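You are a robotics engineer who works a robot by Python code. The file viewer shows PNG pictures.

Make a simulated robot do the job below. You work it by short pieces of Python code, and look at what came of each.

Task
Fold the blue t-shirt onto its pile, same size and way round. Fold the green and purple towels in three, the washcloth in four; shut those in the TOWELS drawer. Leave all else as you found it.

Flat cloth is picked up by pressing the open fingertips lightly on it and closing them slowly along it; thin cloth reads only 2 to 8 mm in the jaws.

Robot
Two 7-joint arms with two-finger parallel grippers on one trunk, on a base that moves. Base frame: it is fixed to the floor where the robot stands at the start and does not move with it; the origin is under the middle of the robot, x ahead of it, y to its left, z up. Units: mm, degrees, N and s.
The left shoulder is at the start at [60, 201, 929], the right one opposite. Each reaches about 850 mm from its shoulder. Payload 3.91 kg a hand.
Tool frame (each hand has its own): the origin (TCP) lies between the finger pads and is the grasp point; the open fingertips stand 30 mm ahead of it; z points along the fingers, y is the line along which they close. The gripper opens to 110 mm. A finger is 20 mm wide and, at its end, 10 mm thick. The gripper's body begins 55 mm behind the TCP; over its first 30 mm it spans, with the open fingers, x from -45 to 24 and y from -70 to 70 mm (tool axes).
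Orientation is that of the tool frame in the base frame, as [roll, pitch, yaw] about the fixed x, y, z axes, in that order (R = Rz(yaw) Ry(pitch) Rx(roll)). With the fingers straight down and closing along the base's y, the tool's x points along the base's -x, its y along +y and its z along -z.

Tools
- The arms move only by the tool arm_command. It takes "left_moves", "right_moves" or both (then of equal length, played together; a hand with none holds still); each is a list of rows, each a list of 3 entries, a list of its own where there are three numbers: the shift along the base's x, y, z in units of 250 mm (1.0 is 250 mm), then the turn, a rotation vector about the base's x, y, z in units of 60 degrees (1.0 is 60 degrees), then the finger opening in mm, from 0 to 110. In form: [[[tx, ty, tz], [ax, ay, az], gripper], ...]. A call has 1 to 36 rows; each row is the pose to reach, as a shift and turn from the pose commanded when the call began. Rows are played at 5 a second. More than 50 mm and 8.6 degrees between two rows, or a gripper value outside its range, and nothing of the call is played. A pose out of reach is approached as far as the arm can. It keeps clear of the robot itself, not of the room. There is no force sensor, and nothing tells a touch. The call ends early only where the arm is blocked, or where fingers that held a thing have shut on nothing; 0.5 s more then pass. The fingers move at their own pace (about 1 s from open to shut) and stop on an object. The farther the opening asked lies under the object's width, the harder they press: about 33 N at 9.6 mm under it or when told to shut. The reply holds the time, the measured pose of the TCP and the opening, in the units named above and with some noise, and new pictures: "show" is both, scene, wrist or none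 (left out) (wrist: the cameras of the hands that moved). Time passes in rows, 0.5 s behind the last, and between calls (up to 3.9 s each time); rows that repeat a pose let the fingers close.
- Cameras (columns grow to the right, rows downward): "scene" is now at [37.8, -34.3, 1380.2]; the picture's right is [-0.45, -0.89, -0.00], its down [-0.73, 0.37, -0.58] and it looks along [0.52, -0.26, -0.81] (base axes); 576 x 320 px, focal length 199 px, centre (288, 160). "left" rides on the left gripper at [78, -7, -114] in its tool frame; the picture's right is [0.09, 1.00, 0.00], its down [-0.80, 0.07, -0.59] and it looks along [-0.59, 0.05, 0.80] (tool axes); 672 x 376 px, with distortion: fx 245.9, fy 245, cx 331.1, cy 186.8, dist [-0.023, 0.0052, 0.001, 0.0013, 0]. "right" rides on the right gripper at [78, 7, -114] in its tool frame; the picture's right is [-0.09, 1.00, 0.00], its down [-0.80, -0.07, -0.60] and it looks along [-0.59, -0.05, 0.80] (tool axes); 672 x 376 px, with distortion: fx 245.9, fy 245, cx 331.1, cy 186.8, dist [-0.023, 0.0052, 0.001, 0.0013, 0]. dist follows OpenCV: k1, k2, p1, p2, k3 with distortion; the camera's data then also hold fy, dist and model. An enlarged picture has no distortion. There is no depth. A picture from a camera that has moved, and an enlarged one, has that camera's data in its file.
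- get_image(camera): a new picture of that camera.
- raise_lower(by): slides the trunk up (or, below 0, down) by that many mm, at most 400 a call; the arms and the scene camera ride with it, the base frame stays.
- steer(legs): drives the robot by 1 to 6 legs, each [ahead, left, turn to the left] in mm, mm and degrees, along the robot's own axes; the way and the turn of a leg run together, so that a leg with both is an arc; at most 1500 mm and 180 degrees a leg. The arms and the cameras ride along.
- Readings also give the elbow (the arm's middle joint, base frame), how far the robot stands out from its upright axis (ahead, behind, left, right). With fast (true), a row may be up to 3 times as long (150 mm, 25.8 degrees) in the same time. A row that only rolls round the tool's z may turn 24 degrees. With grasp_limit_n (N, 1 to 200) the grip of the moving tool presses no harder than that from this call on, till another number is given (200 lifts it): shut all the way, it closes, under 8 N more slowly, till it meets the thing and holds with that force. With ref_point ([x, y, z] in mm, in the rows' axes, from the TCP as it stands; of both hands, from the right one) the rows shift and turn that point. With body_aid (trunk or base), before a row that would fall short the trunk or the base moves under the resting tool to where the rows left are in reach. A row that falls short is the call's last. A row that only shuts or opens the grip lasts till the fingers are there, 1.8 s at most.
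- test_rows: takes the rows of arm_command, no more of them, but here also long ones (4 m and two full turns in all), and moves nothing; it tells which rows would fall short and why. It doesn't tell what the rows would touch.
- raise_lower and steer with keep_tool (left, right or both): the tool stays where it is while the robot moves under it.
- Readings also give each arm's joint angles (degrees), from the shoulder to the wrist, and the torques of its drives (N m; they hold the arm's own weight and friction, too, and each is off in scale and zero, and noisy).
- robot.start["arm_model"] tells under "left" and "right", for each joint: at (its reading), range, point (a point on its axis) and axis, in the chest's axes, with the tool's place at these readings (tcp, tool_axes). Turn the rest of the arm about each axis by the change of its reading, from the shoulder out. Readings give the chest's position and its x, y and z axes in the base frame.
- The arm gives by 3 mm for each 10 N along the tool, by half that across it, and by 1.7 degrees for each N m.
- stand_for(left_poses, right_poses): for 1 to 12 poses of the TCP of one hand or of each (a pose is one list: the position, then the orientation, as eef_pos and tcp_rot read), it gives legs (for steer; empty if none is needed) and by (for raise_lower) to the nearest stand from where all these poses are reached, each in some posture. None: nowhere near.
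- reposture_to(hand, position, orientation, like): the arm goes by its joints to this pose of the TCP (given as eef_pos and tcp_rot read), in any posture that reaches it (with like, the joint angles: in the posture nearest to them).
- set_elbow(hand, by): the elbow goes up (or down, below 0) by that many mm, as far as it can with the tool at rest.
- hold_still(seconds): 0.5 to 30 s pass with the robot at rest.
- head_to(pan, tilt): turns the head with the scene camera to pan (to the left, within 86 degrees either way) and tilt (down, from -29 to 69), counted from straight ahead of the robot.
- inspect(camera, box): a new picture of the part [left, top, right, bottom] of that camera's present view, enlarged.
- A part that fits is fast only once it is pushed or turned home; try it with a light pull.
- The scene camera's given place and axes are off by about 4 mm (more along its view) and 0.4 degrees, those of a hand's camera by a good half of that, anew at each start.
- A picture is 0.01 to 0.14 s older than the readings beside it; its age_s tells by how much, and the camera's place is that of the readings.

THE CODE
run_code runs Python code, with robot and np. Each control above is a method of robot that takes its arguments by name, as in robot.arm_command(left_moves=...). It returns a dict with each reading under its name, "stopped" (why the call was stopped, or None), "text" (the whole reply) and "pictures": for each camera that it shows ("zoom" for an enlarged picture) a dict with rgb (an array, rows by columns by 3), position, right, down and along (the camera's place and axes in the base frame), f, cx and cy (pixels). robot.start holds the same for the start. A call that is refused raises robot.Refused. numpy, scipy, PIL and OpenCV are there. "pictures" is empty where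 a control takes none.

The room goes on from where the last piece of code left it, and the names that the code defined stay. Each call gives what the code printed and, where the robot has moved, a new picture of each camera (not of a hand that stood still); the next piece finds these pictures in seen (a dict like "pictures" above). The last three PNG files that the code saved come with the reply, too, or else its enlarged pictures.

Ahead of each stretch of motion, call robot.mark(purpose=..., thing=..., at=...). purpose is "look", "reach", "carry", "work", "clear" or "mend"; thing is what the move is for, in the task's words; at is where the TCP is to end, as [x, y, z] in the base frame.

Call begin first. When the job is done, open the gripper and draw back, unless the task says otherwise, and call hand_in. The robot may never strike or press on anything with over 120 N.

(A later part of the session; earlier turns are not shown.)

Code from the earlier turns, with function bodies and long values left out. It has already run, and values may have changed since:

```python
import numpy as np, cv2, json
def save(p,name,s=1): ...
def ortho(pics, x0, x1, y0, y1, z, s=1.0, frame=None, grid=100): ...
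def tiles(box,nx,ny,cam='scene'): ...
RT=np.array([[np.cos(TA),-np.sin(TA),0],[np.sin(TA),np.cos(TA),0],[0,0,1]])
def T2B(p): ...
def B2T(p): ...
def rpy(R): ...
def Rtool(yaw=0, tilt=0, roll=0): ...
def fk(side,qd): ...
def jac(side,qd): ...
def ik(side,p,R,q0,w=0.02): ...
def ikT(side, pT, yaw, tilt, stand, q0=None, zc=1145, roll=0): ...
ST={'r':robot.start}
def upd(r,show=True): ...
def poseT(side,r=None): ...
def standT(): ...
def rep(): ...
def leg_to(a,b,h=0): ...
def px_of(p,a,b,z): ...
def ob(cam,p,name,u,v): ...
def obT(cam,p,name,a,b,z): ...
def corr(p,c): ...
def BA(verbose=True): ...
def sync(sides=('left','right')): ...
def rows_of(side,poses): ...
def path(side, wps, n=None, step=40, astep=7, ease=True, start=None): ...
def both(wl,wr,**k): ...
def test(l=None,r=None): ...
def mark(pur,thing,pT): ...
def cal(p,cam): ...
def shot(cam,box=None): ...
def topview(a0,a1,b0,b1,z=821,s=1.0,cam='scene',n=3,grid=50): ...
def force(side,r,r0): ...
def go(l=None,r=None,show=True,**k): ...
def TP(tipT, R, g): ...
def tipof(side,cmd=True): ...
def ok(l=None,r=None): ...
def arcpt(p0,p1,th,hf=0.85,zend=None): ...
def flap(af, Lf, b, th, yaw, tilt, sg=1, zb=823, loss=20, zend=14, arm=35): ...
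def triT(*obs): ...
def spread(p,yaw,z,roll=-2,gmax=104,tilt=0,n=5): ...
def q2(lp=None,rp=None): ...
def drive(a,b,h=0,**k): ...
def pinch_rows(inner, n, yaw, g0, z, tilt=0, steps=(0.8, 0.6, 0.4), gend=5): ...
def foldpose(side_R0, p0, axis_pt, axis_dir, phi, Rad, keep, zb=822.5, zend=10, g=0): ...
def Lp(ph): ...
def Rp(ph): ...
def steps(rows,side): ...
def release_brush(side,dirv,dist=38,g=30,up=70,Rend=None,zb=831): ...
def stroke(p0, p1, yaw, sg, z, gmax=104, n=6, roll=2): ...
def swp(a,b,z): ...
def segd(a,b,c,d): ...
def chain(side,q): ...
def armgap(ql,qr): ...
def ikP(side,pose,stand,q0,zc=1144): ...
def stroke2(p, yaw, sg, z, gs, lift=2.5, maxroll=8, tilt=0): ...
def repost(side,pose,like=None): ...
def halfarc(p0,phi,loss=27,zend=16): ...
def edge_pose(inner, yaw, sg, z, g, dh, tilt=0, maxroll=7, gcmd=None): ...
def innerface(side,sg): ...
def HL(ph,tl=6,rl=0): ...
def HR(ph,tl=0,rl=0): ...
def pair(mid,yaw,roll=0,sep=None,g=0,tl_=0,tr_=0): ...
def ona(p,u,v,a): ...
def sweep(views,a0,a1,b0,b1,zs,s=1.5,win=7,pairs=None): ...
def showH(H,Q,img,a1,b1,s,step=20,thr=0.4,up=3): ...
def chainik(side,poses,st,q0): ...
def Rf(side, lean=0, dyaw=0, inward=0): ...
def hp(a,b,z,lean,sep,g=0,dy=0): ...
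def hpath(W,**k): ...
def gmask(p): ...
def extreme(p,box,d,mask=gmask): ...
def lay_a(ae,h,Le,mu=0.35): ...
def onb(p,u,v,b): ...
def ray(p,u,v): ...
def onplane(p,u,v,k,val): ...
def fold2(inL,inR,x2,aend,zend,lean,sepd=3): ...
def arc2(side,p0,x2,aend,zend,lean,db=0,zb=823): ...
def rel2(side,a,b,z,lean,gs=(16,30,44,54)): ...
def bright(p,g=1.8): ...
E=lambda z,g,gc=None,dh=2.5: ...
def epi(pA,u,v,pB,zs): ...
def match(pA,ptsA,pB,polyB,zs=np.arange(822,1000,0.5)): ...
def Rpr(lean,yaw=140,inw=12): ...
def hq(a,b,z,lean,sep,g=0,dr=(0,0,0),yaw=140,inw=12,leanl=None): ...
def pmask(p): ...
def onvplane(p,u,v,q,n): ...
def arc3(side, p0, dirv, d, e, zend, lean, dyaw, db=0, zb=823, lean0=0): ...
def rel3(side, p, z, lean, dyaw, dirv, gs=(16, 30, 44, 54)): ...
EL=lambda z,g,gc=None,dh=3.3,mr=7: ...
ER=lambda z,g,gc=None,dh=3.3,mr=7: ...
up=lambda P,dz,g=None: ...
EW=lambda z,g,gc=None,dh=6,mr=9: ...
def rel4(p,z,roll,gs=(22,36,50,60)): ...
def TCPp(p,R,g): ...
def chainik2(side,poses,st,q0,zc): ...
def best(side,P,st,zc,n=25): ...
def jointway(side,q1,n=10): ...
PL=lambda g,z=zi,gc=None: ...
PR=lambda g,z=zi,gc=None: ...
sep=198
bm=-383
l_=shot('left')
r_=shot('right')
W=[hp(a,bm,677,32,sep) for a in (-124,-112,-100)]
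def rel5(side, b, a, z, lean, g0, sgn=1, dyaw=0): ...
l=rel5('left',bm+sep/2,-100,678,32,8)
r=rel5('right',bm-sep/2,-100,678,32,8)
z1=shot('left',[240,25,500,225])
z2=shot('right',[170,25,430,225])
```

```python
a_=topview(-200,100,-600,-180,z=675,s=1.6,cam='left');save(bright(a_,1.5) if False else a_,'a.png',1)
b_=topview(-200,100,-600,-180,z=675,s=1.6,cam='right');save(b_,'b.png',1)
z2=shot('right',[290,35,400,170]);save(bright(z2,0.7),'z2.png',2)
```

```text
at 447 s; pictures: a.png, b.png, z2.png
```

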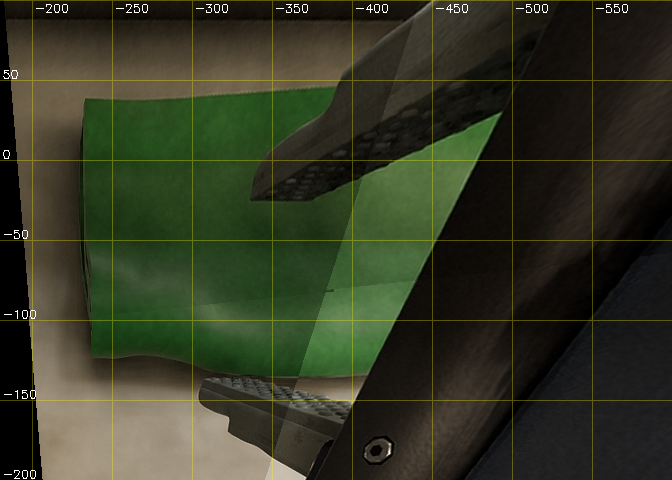

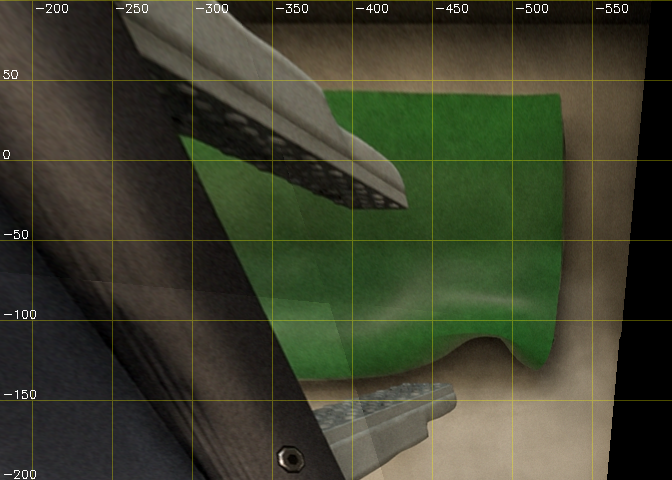

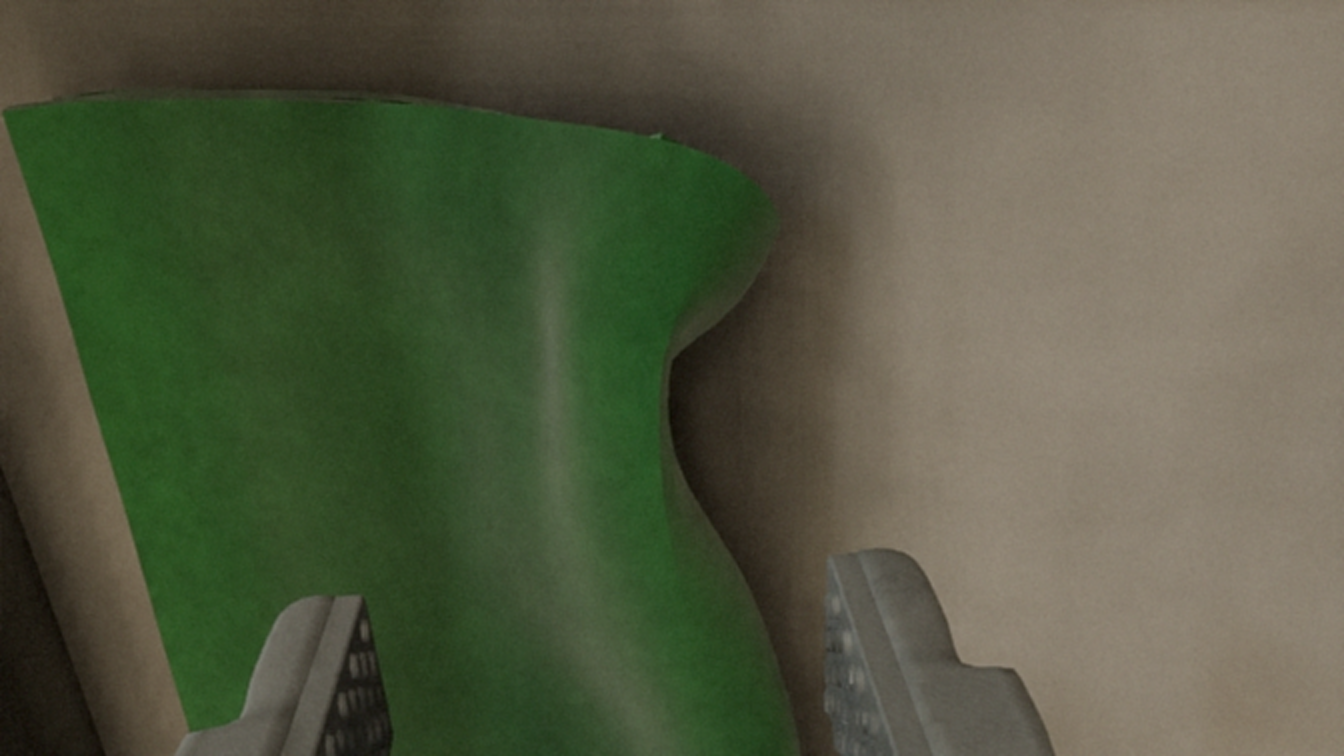

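```python
R=Rf('right',30)
wp=[TP((-85,-490,725),R,14),TP((-62,-493,697),R,0),TP((-68,-493,685),R,0)]
r=path('right',wp,step=25)
r+=[TP((a,-493,z),R,0) for a,z in ((-80,683),(-93,682.5),(-106,682.5),(-119,682.5),(-130,685),(-140,700),(-146,730))]
print(ok(None,r))
mark('mend','green towel',r[-1][0])
go(None,r)
print(B2T(ST['r']['right_elbow']).round())
z2=shot('right',[190,25,430,215]);save(z2,'z2.png',2)
```

```text
every row is in reach
True
t 450.9 stopped None stand [-606.7 -381.7    0.3] chest z 1143.5 travel [-588.0, 2.0]
  left [-160.2 -283.2  777.5] z [ 0.53 -0.   -0.85] y [ 0.85 -0.    0.53] grip 51.9 q [-14.4, 74.5, -7.8, 114.7, 26.1, -40.8, -106.7] tq [-4.98, -14.93, 1.14, 0.49, -0.27, -0.69, -0.13]
  right [-161.4 -493.1  756.7] z [ 0.5  -0.   -0.87] y [-0.87 -0.   -0.5 ] grip 0.0 q [-39.8, 88.5, -36.0, 112.8, -3.6, -32.7, -49.6] tq [-3.88, -13.5, -2.15, -0.02, 0.15, -0.38, -0.03]
  err [-1.   0.8  0.4] [-0.4 -0.1  0.7]
[-287. -383. 1226.]
at 451 s; pictures: scene, right, z2.png
```

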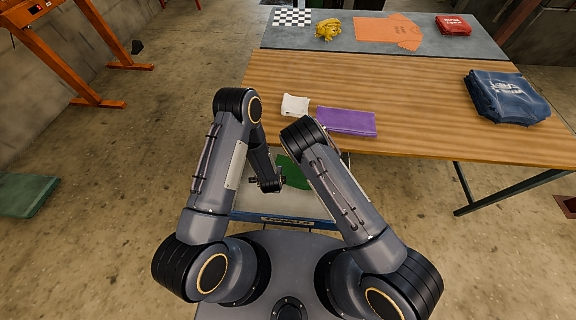

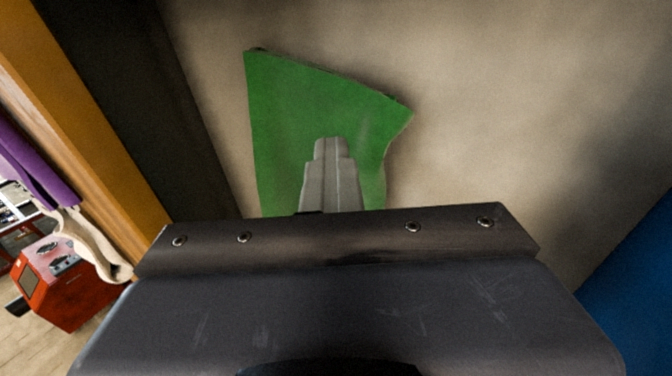

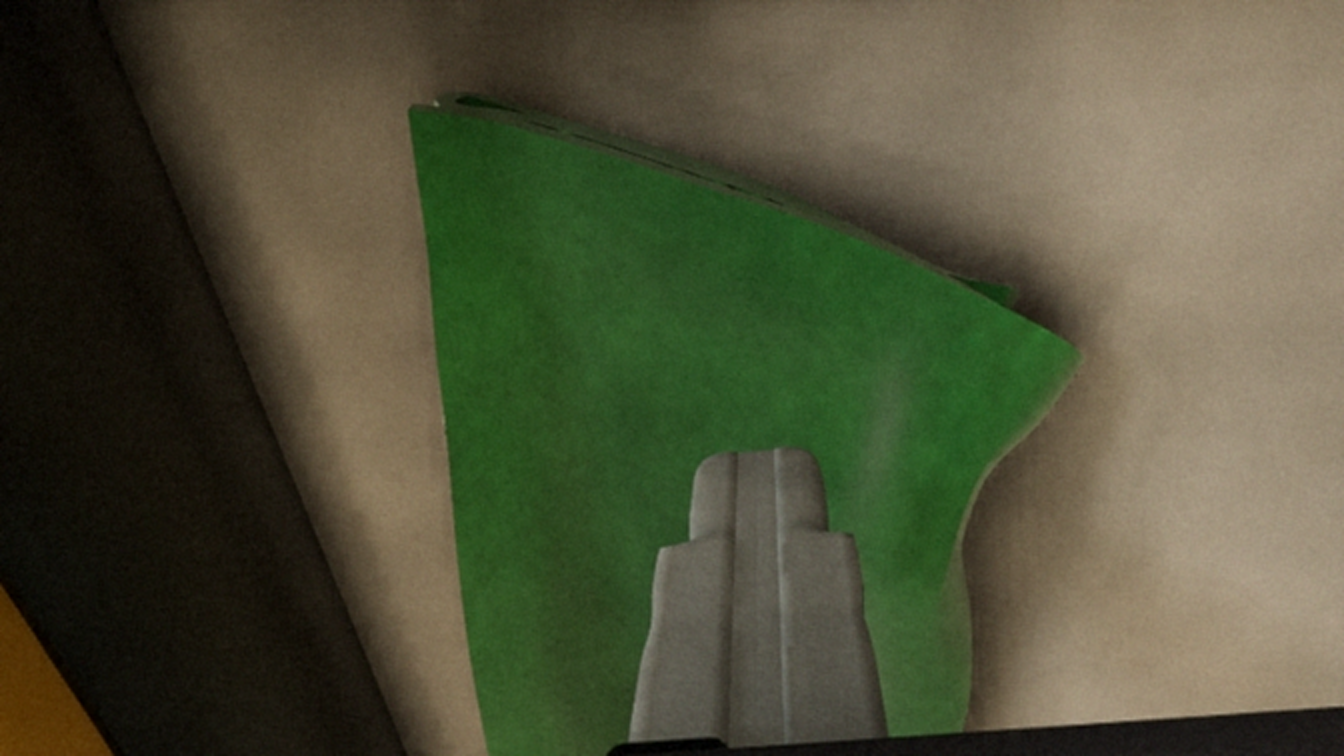

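```python
a_=topview(-220,100,-600,-180,z=675,s=1.6,cam='left');save(a_,'a.png',1)
b_=topview(-220,100,-600,-180,z=675,s=1.6,cam='right');save(b_,'b.png',1)
z1=shot('left',[240,20,480,225]);save(bright(z1,1.5),'z1.png',2)
```

```text
at 451 s; pictures: a.png, b.png, z1.png
```

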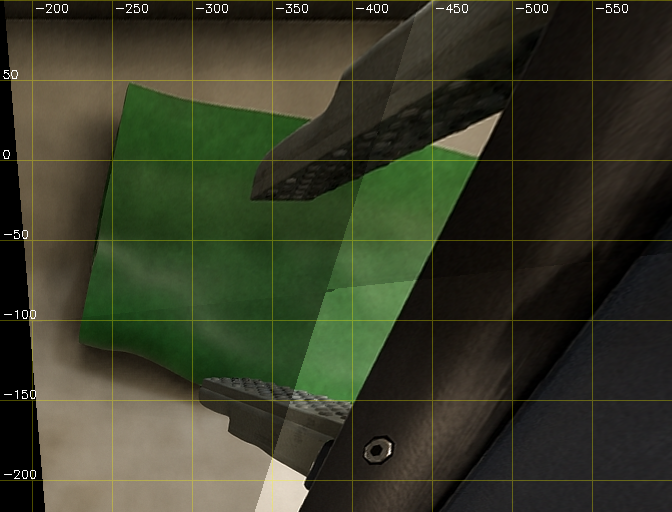

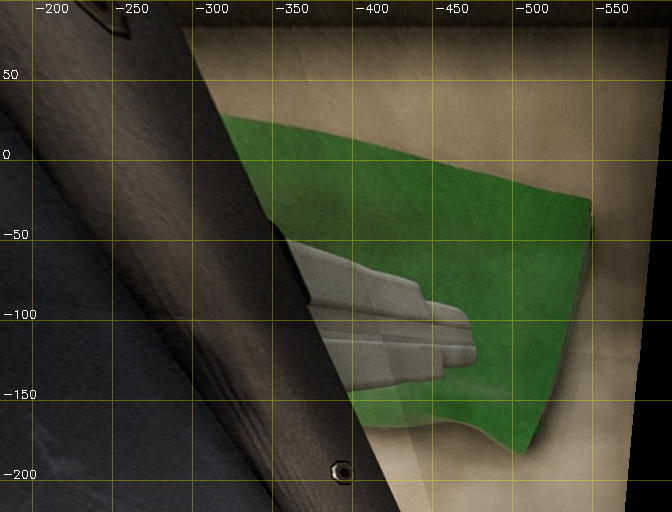

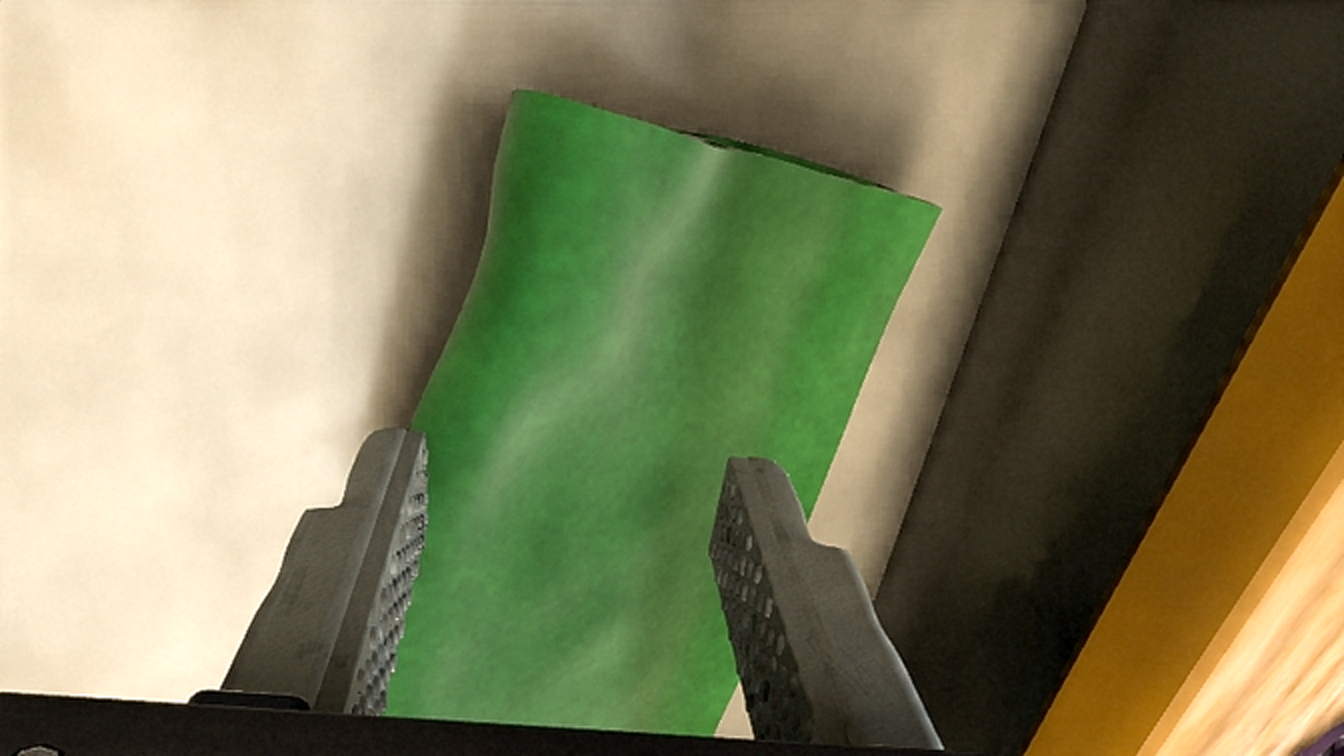

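```python
R=Rf('right',30)
r=[TP(p,R,0) for p in ((-160,-496,724),(-166,-497,708),(-169,-497,694),(-171,-497,683),(-171,-497,675.5))]
mark('mend','green towel',r[-1][0])
go(None,r)
z2=shot('right',[170,25,430,215]);save(bright(z2,1.3),'z2.png',2)
```

```text
t 452.3 stopped None stand [-606.7 -381.7    0.3] chest z 1143.5 travel [-588.0, 2.0]
  left [-160.2 -283.2  777.5] z [ 0.53 -0.   -0.85] y [ 0.85 -0.    0.53] grip 51.9 q [-14.4, 74.5, -7.8, 114.7, 26.1, -40.8, -106.7] tq [-5.08, -15.0, 1.36, 0.27, -0.23, -0.76, -0.03]
  right [-186.6 -496.5  702.1] z [ 0.5  -0.   -0.87] y [-0.87 -0.   -0.5 ] grip 0.0 q [-38.6, 99.1, -34.3, 109.4, 1.8, -38.7, -49.4] tq [-4.05, -12.59, -1.76, 0.92, 0.33, -0.31, -0.02]
  err [-1.   0.8  0.4] [-0.6  0.5  0.6]
at 452 s; pictures: scene, right, z2.png
```

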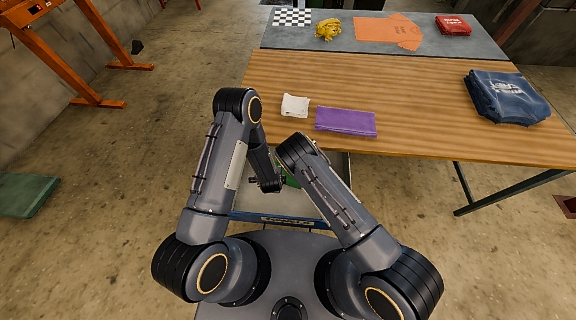

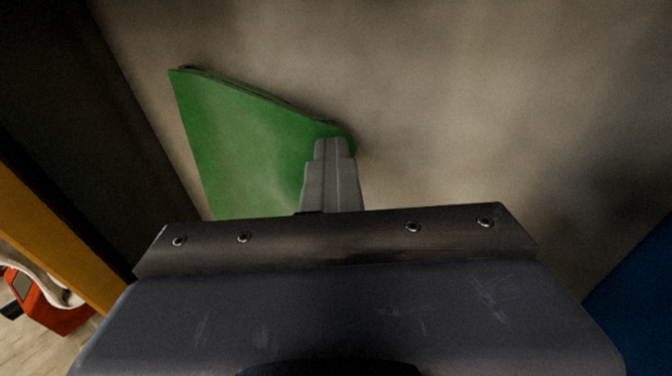

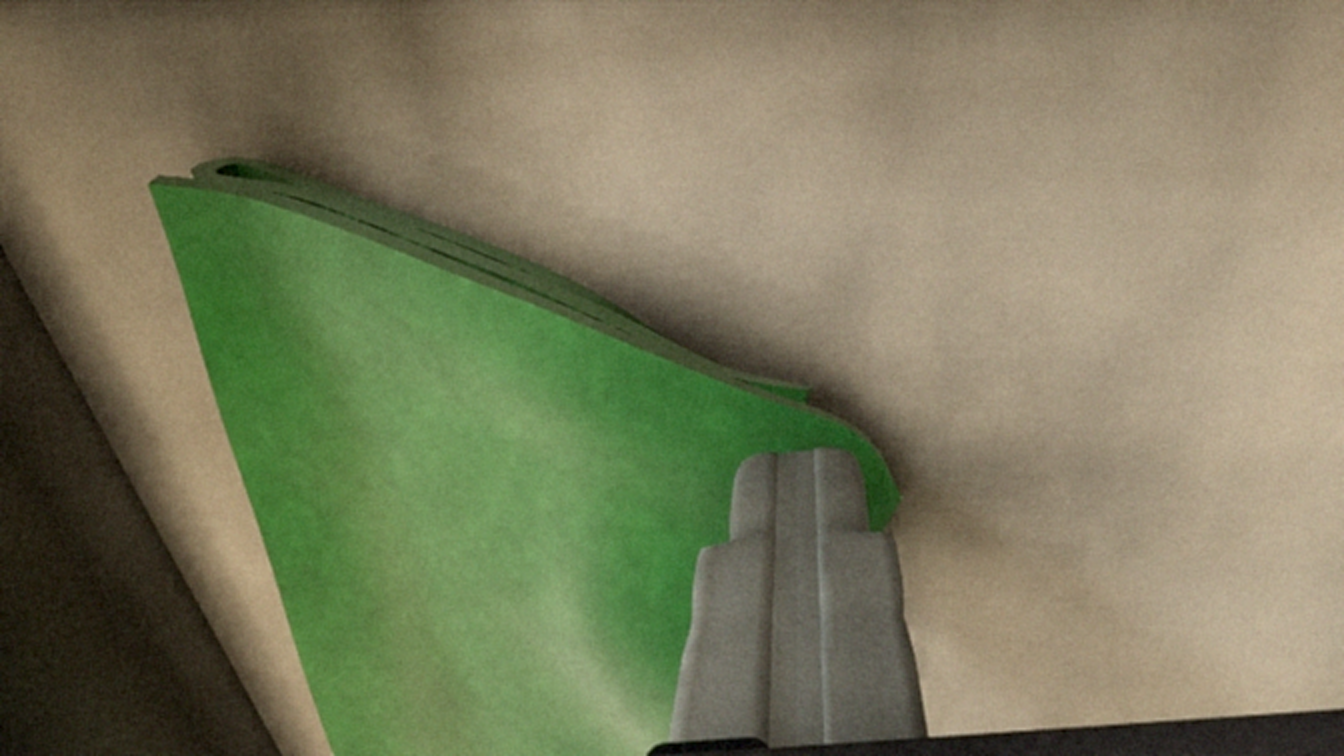

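```python
r=[TP((-171+54*u,-497-10*u,675.5),Rf('right',30,12*u),0) for u in (0.15,0.35,0.55,0.75,0.9,1.0)]
Re=Rf('right',30,12)
r+=[TP((-118,-507,684),Re,0),TP((-122,-505,705),Rf('right',30,9),0),TP((-130,-500,740),Rf('right',30,4),0)]
print(ok(None,r))
mark('mend','green towel',r[-1][0])
go(None,r)
print(B2T(ST['r']['right_elbow']).round())
a_=topview(-220,100,-600,-180,z=675,s=1.6,cam='left');save(a_,'a.png',1)
b_=topview(-220,100,-600,-180,z=675,s=1.6,cam='right');save(b_,'b.png',1)
z2=shot('right',[170,25,430,215]);save(bright(z2,1.3),'z2.png',2)
```

```text
every row is in reach
True
t 454.5 stopped None stand [-606.7 -381.7    0.3] chest z 1143.4 travel [-588.0, 2.0]
  left [-160.3 -283.2  777.3] z [ 0.53 -0.   -0.85] y [ 0.85 -0.    0.53] grip 51.9 q [-14.4, 74.6, -7.8, 114.7, 26.1, -40.8, -106.7] tq [-4.97, -15.61, 1.22, 0.1, -0.2, -0.66, -0.21]
  right [-146.1 -501.3  767.3] z [ 0.5   0.04 -0.87] y [-0.86 -0.06 -0.5 ] grip 0.0 q [-37.0, 85.6, -37.7, 112.2, -11.7, -32.9, -49.6] tq [-4.22, -13.41, -2.11, -0.46, 0.14, -0.37, 0.03]
  err [-1.1  0.8  0.2] [-1.1 -0.2  1.3]
[-277. -401. 1237.]
at 454 s; pictures: scene, right, a.png, b.png, z2.png
```

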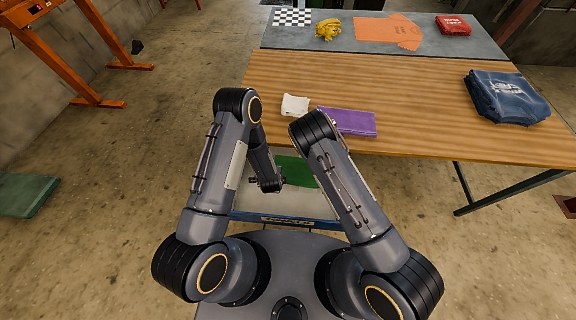

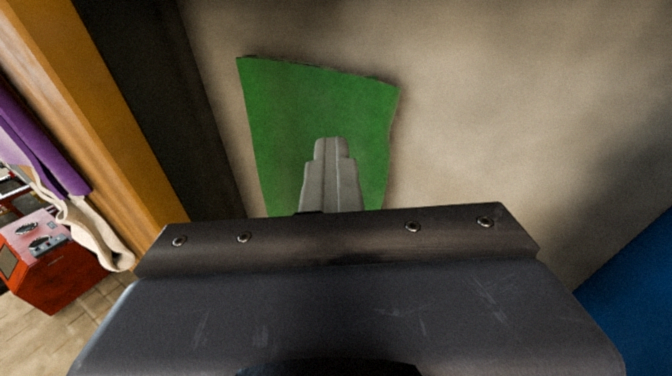

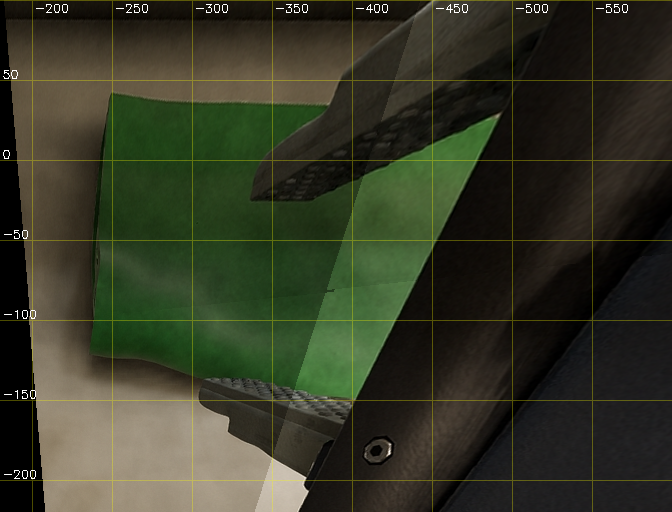

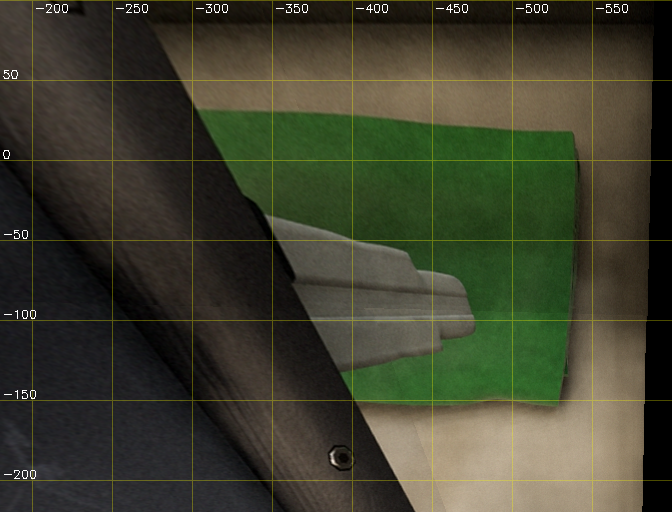

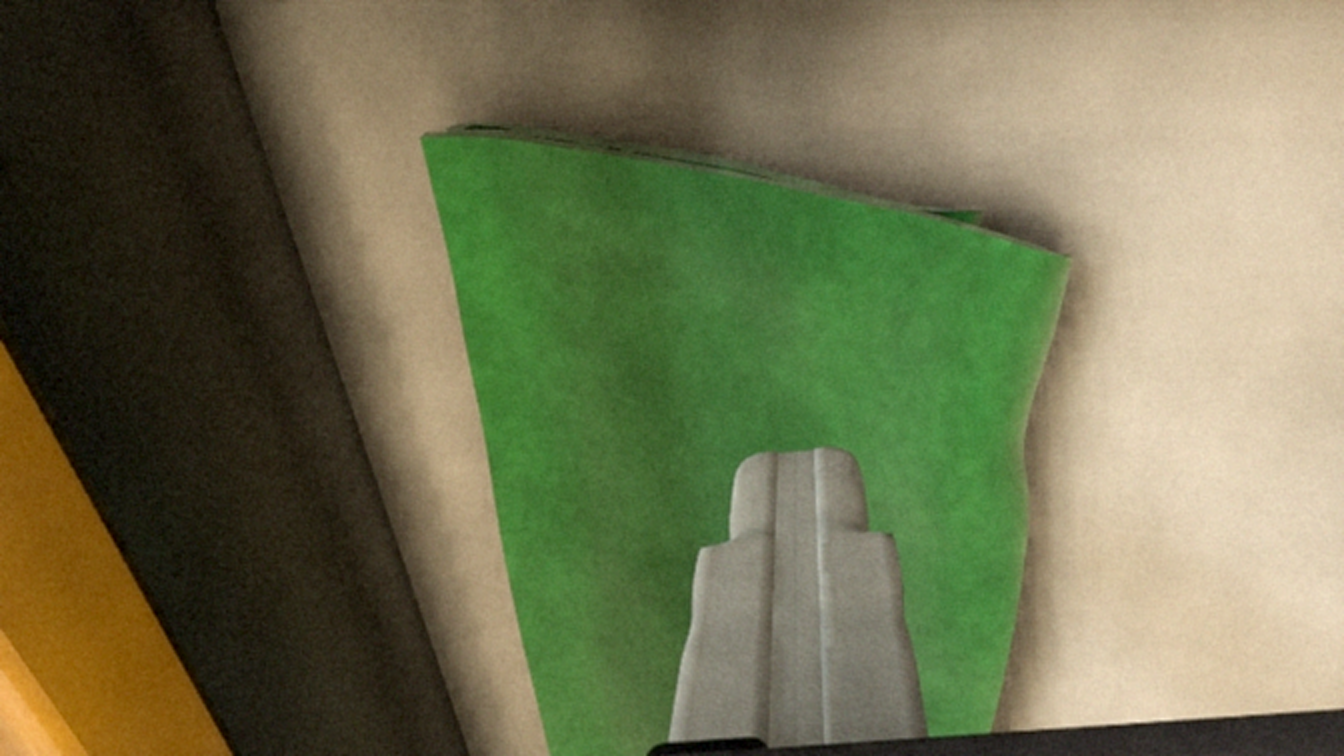

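```python
z1=shot('left',[285,25,455,120]);save(bright(z1,1.7),'z1.png',2)
s=shot('scene',[255,145,335,200]);save(bright(s,1.3),'s.png',2)
```

```text
at 454 s; pictures: z1.png, s.png
```

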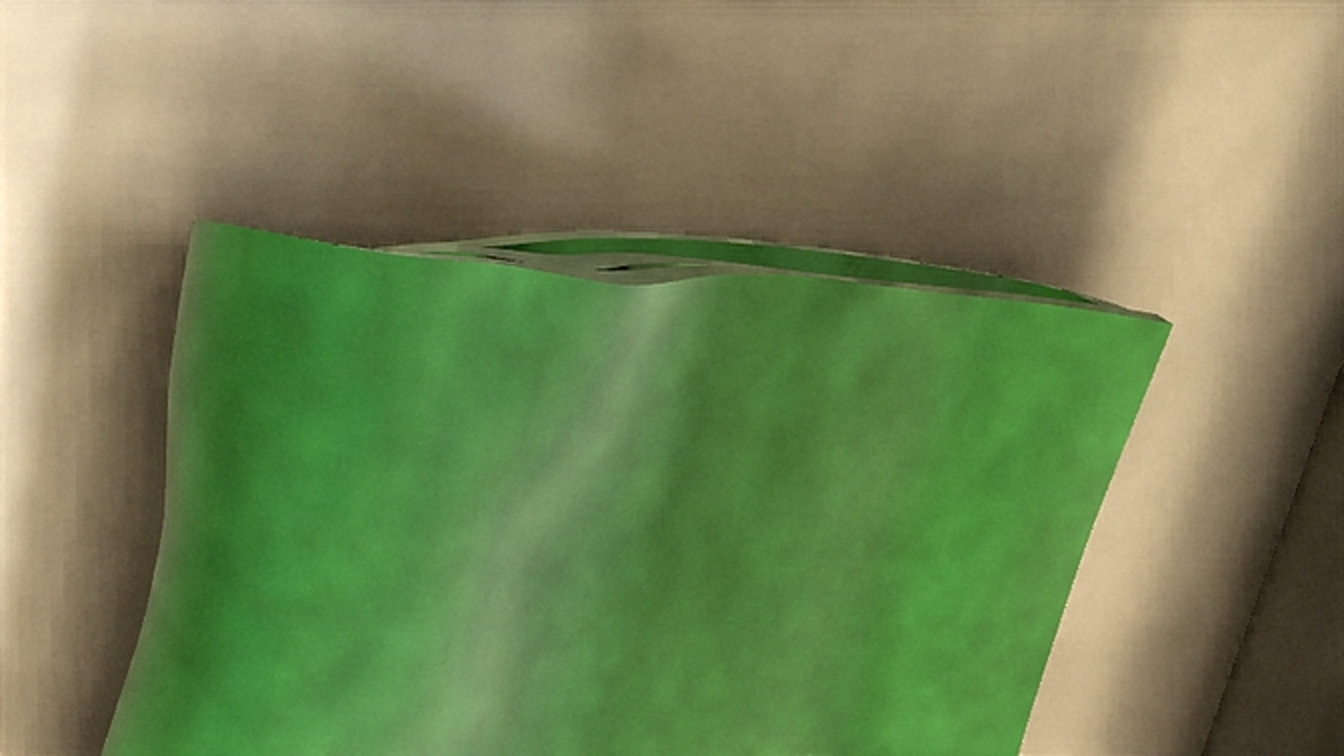

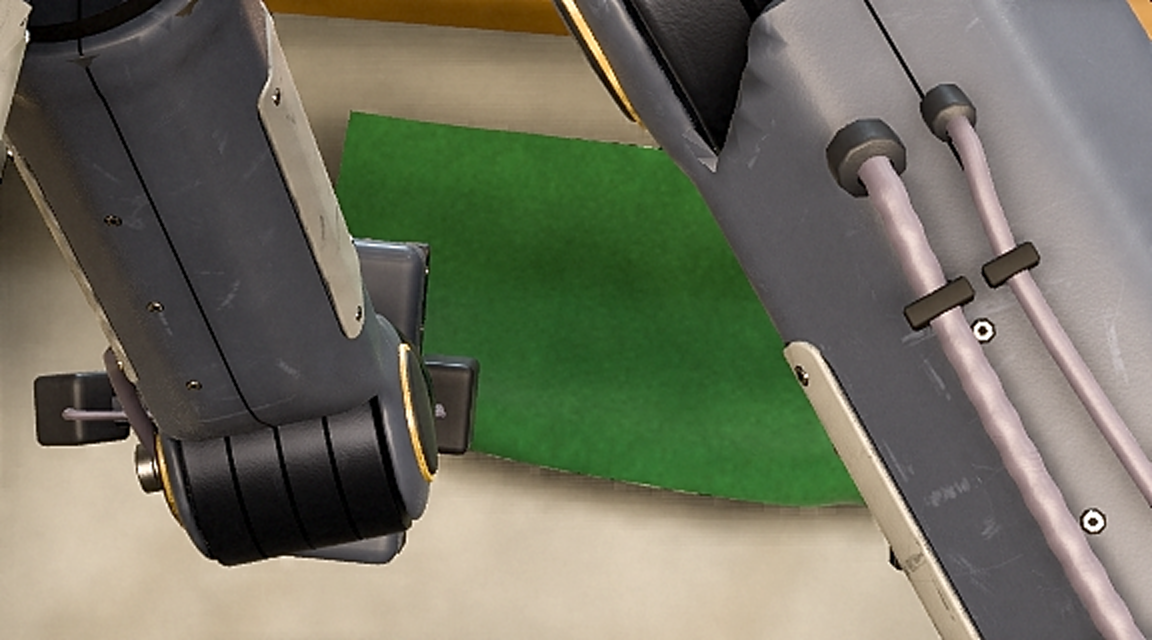

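```python
W=[hp(-125,bm,830,24,200,54),hp(-80,bm,905,10,200,54,-2),hp(-10,bm,945,-8,200,54,-3.9)]
l,r=hpath(W,step=35,astep=6);print(len(l),ok(l,r))
mark('clear','green towel',W[-1][0][0])
go(l,r)
for sd in ('left','right'): print(B2T(ST['r'][sd+'_elbow']).round())
s=shot('scene',[200,90,400,235]);save(s,'s.png',2)
```

```text
every row is in reach
9 True
t 457.4 stopped None stand [-606.7 -381.7    0.3] chest z 1143.4 travel [-588.0, 2.0]
  left [   0.6 -282.5  974.5] z [-0.14  0.01 -0.99] y [ 0.99 -0.07 -0.14] grip 55.0 q [-31.1, 74.6, -53.4, 52.8, 31.8, 77.6, -98.0] tq [-6.33, -19.03, -2.64, -4.33, -0.16, 0.02, -0.14]
  right [ -12.7 -483.4  975. ] z [-0.14  0.01 -0.99] y [-0.99  0.07  0.14] grip 53.9 q [-13.2, 62.1, -5.9, 58.4, -13.0, 71.5, -69.0] tq [-6.19, -17.11, 1.8, -5.44, 0.07, 0.11, 0.01]
  err [-0.4  1.  -0.2] [-0.1 -0.3  0.3]
[-268. -307. 1286.]
[-254. -573. 1316.]
at 457 s; pictures: scene, right, left, s.png
```

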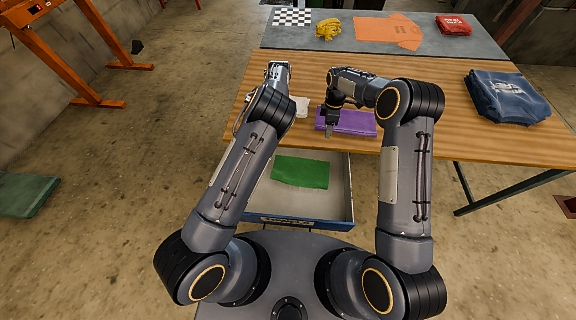

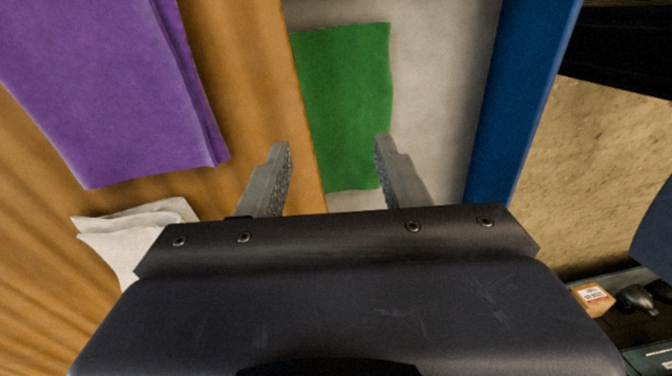

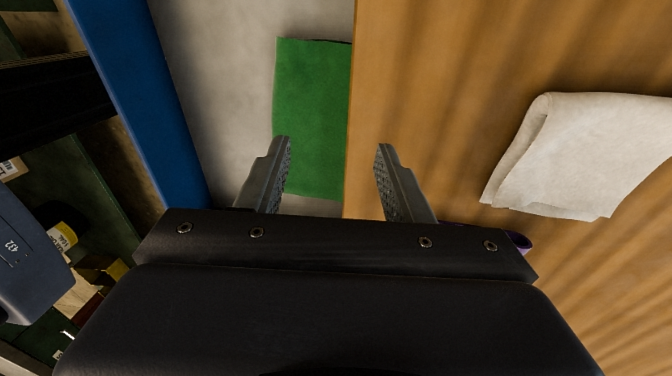

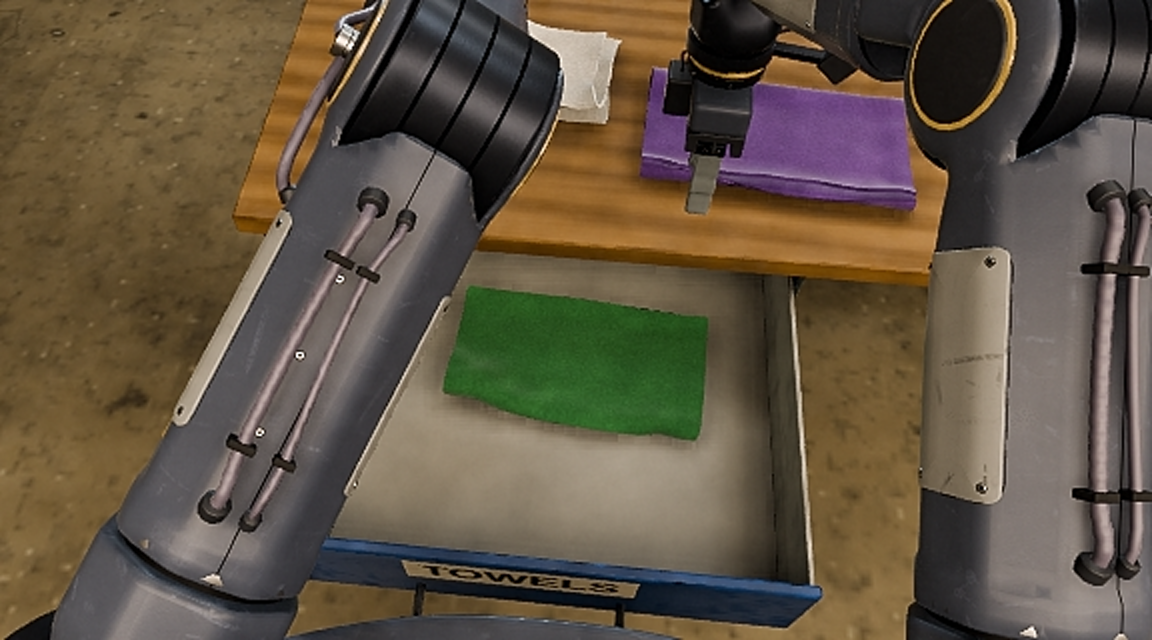

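```python
l_=shot('left');r_=shot('right')
print('near-left',triT((s,444,391),(l_,554,76),(r_,764,374)))
print('near-right',triT((s,697,439),(r_,780,44)))
print('far',onplane(s,468/2,287/2,2,676).round(),onplane(s,708/2,318/2,2,676).round())
print('purple',[onplane(s,u/2,v/2,2,830).round() for u,v in ((651,68),(905,99),(641,176),(915,208))])
print('purple L far',onplane(r_,88,190,2,830).round(),'near',onplane(r_,230,160,2,826).round())
```

```text
near-left (array([-124.1, -235.7,  681.9]), [2.7, 3.9, 3.3])
near-right (array([-152.9, -527.9,  669.7]), [1.1, 1.1])
far [  21. -244.  676.] [   4. -539.  676.]
purple [array([ 259., -446.,  830.]), array([ 236., -746.,  830.]), array([  88., -439.,  830.]), array([  71., -737.,  830.])]
purple L far [ 261. -441.  830.] near [  95. -437.  826.]
at 457 s; pictures: none, as the robot has not moved
```

```python
mark('reach','purple towel',(228,-492,975))
drive(-382,-592,0)
print(tipof('left'),tipof('right'))
l_=shot('left');r_=shot('right');save(l_,'l.png',2);save(r_,'r.png',2)
```

```text
t 459.9 stopped None stand [-383.  -598.2   -0.5] chest z 1143.5 travel [-588.0, 2.0]
  left [ 227.9 -503.   974.7] z [-0.14  0.01 -0.99] y [ 0.99 -0.08 -0.14] grip 55.0 q [-30.8, 74.6, -53.2, 52.3, 31.9, 78.0, -98.0] tq [-6.55, -19.17, -2.27, -3.85, -0.2, 0.06, -0.09]
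  right [ 212.2 -703.6  974.8] z [-0.14  0.01 -0.99] y [-0.99  0.08  0.14] grip 53.9 q [-13.2, 62.1, -5.9, 58.4, -13.0, 71.5, -69.0] tq [-6.21, -16.99, 1.82, -5.28, 0.08, 0.11, 0.02]
[ 223.82773575 -502.67973661  944.98476136] [ 208.00647075 -703.22257502  945.09195794]
at 460 s; pictures: scene, right, left, l.png, r.png
```

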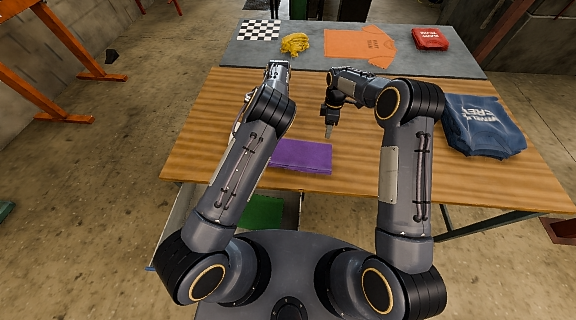

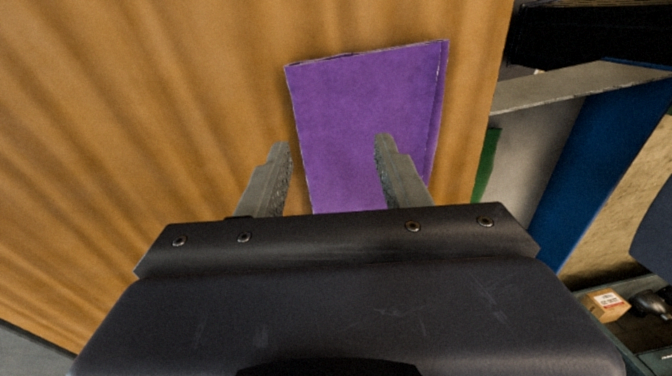

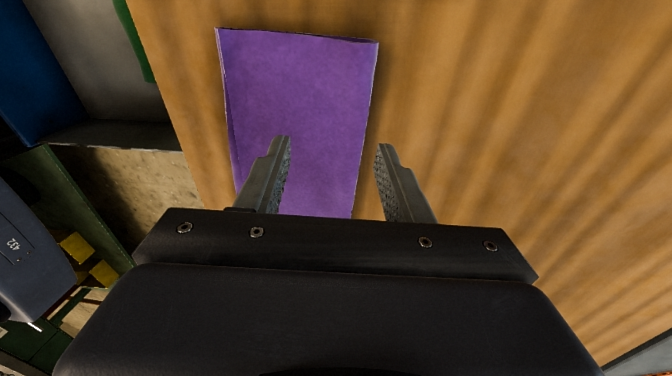

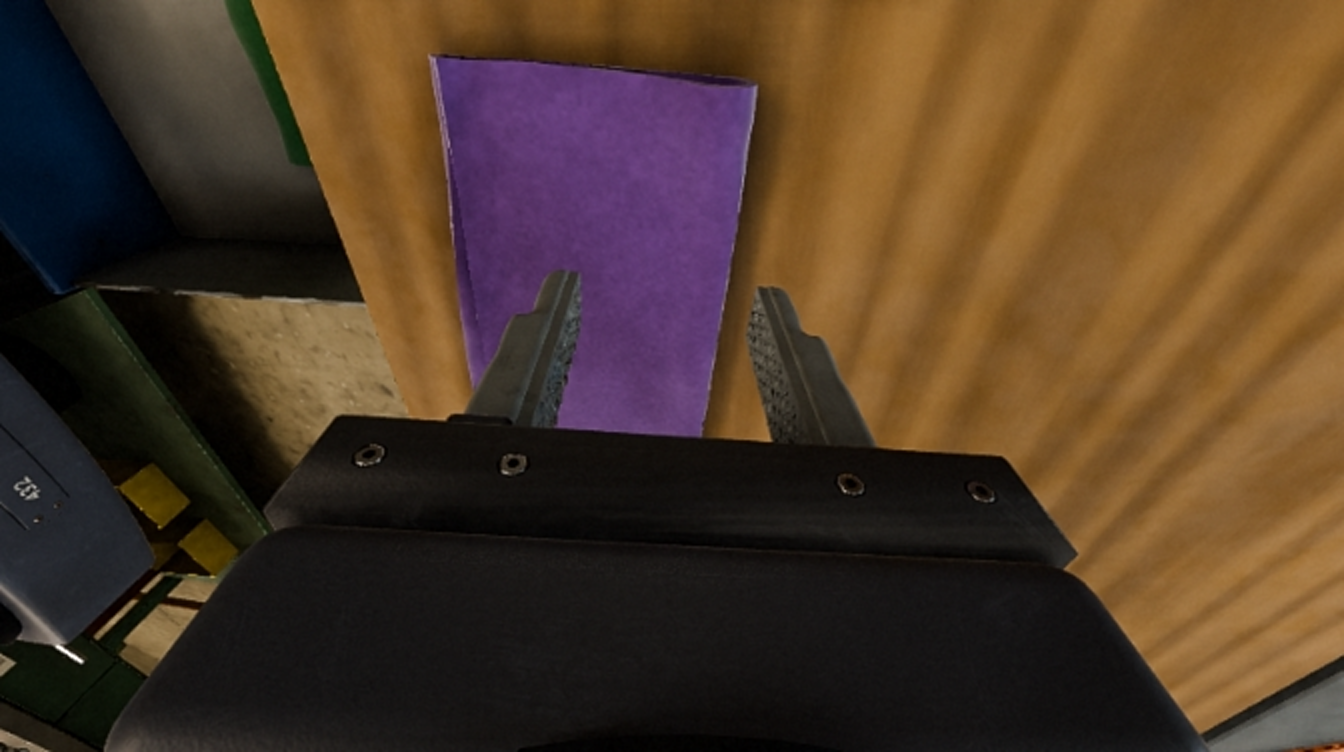

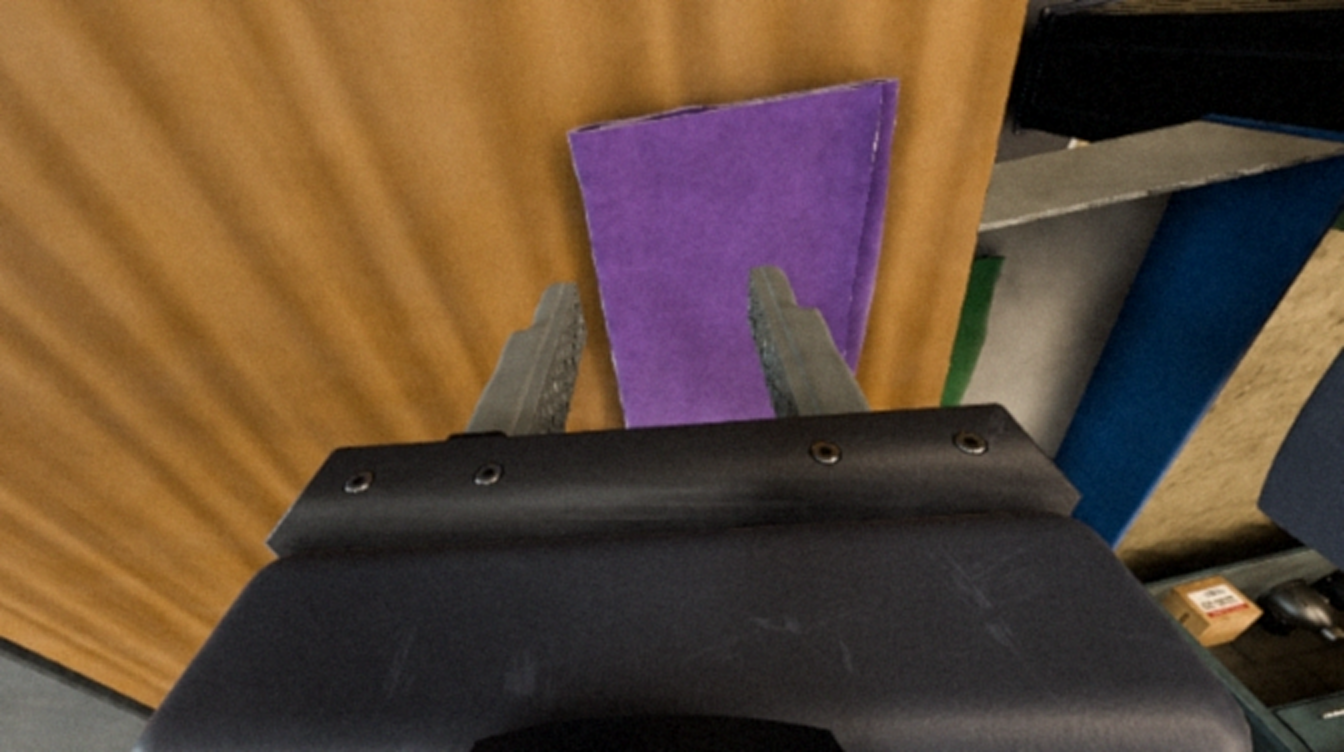

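```python
for u,v in ((757,86),(742,200),(727,290),(703,432),(430,56)): print('L',onplane(l_,u/2,v/2,2,827).round(1))
for u,v in ((568,133),(584,210),(602,300),(626,425),(899,80)): print('R',onplane(r_,u/2,v/2,2,827).round(1))
z1=shot('left',[280,15,392,70]);save(bright(z1,1.8),'z1.png',2)
z2=shot('right',[275,35,387,90]);save(bright(z2,1.3),'z2.png',2)
```

```text
L [ 251.4 -449.3  827. ]
L [ 249.7 -501.5  827. ]
L [ 246.2 -553.6  827. ]
L [ 238.5 -666.9  827. ]
L [  93.5 -438.8  827. ]
R [ 231.5 -743.   827. ]
R [ 233.6 -705.2  827. ]
R [ 237.  -651.4  827. ]
R [ 244.1 -550.9  827. ]
R [  64.8 -735.6  827. ]
at 460 s; pictures: z1.png, z2.png
```

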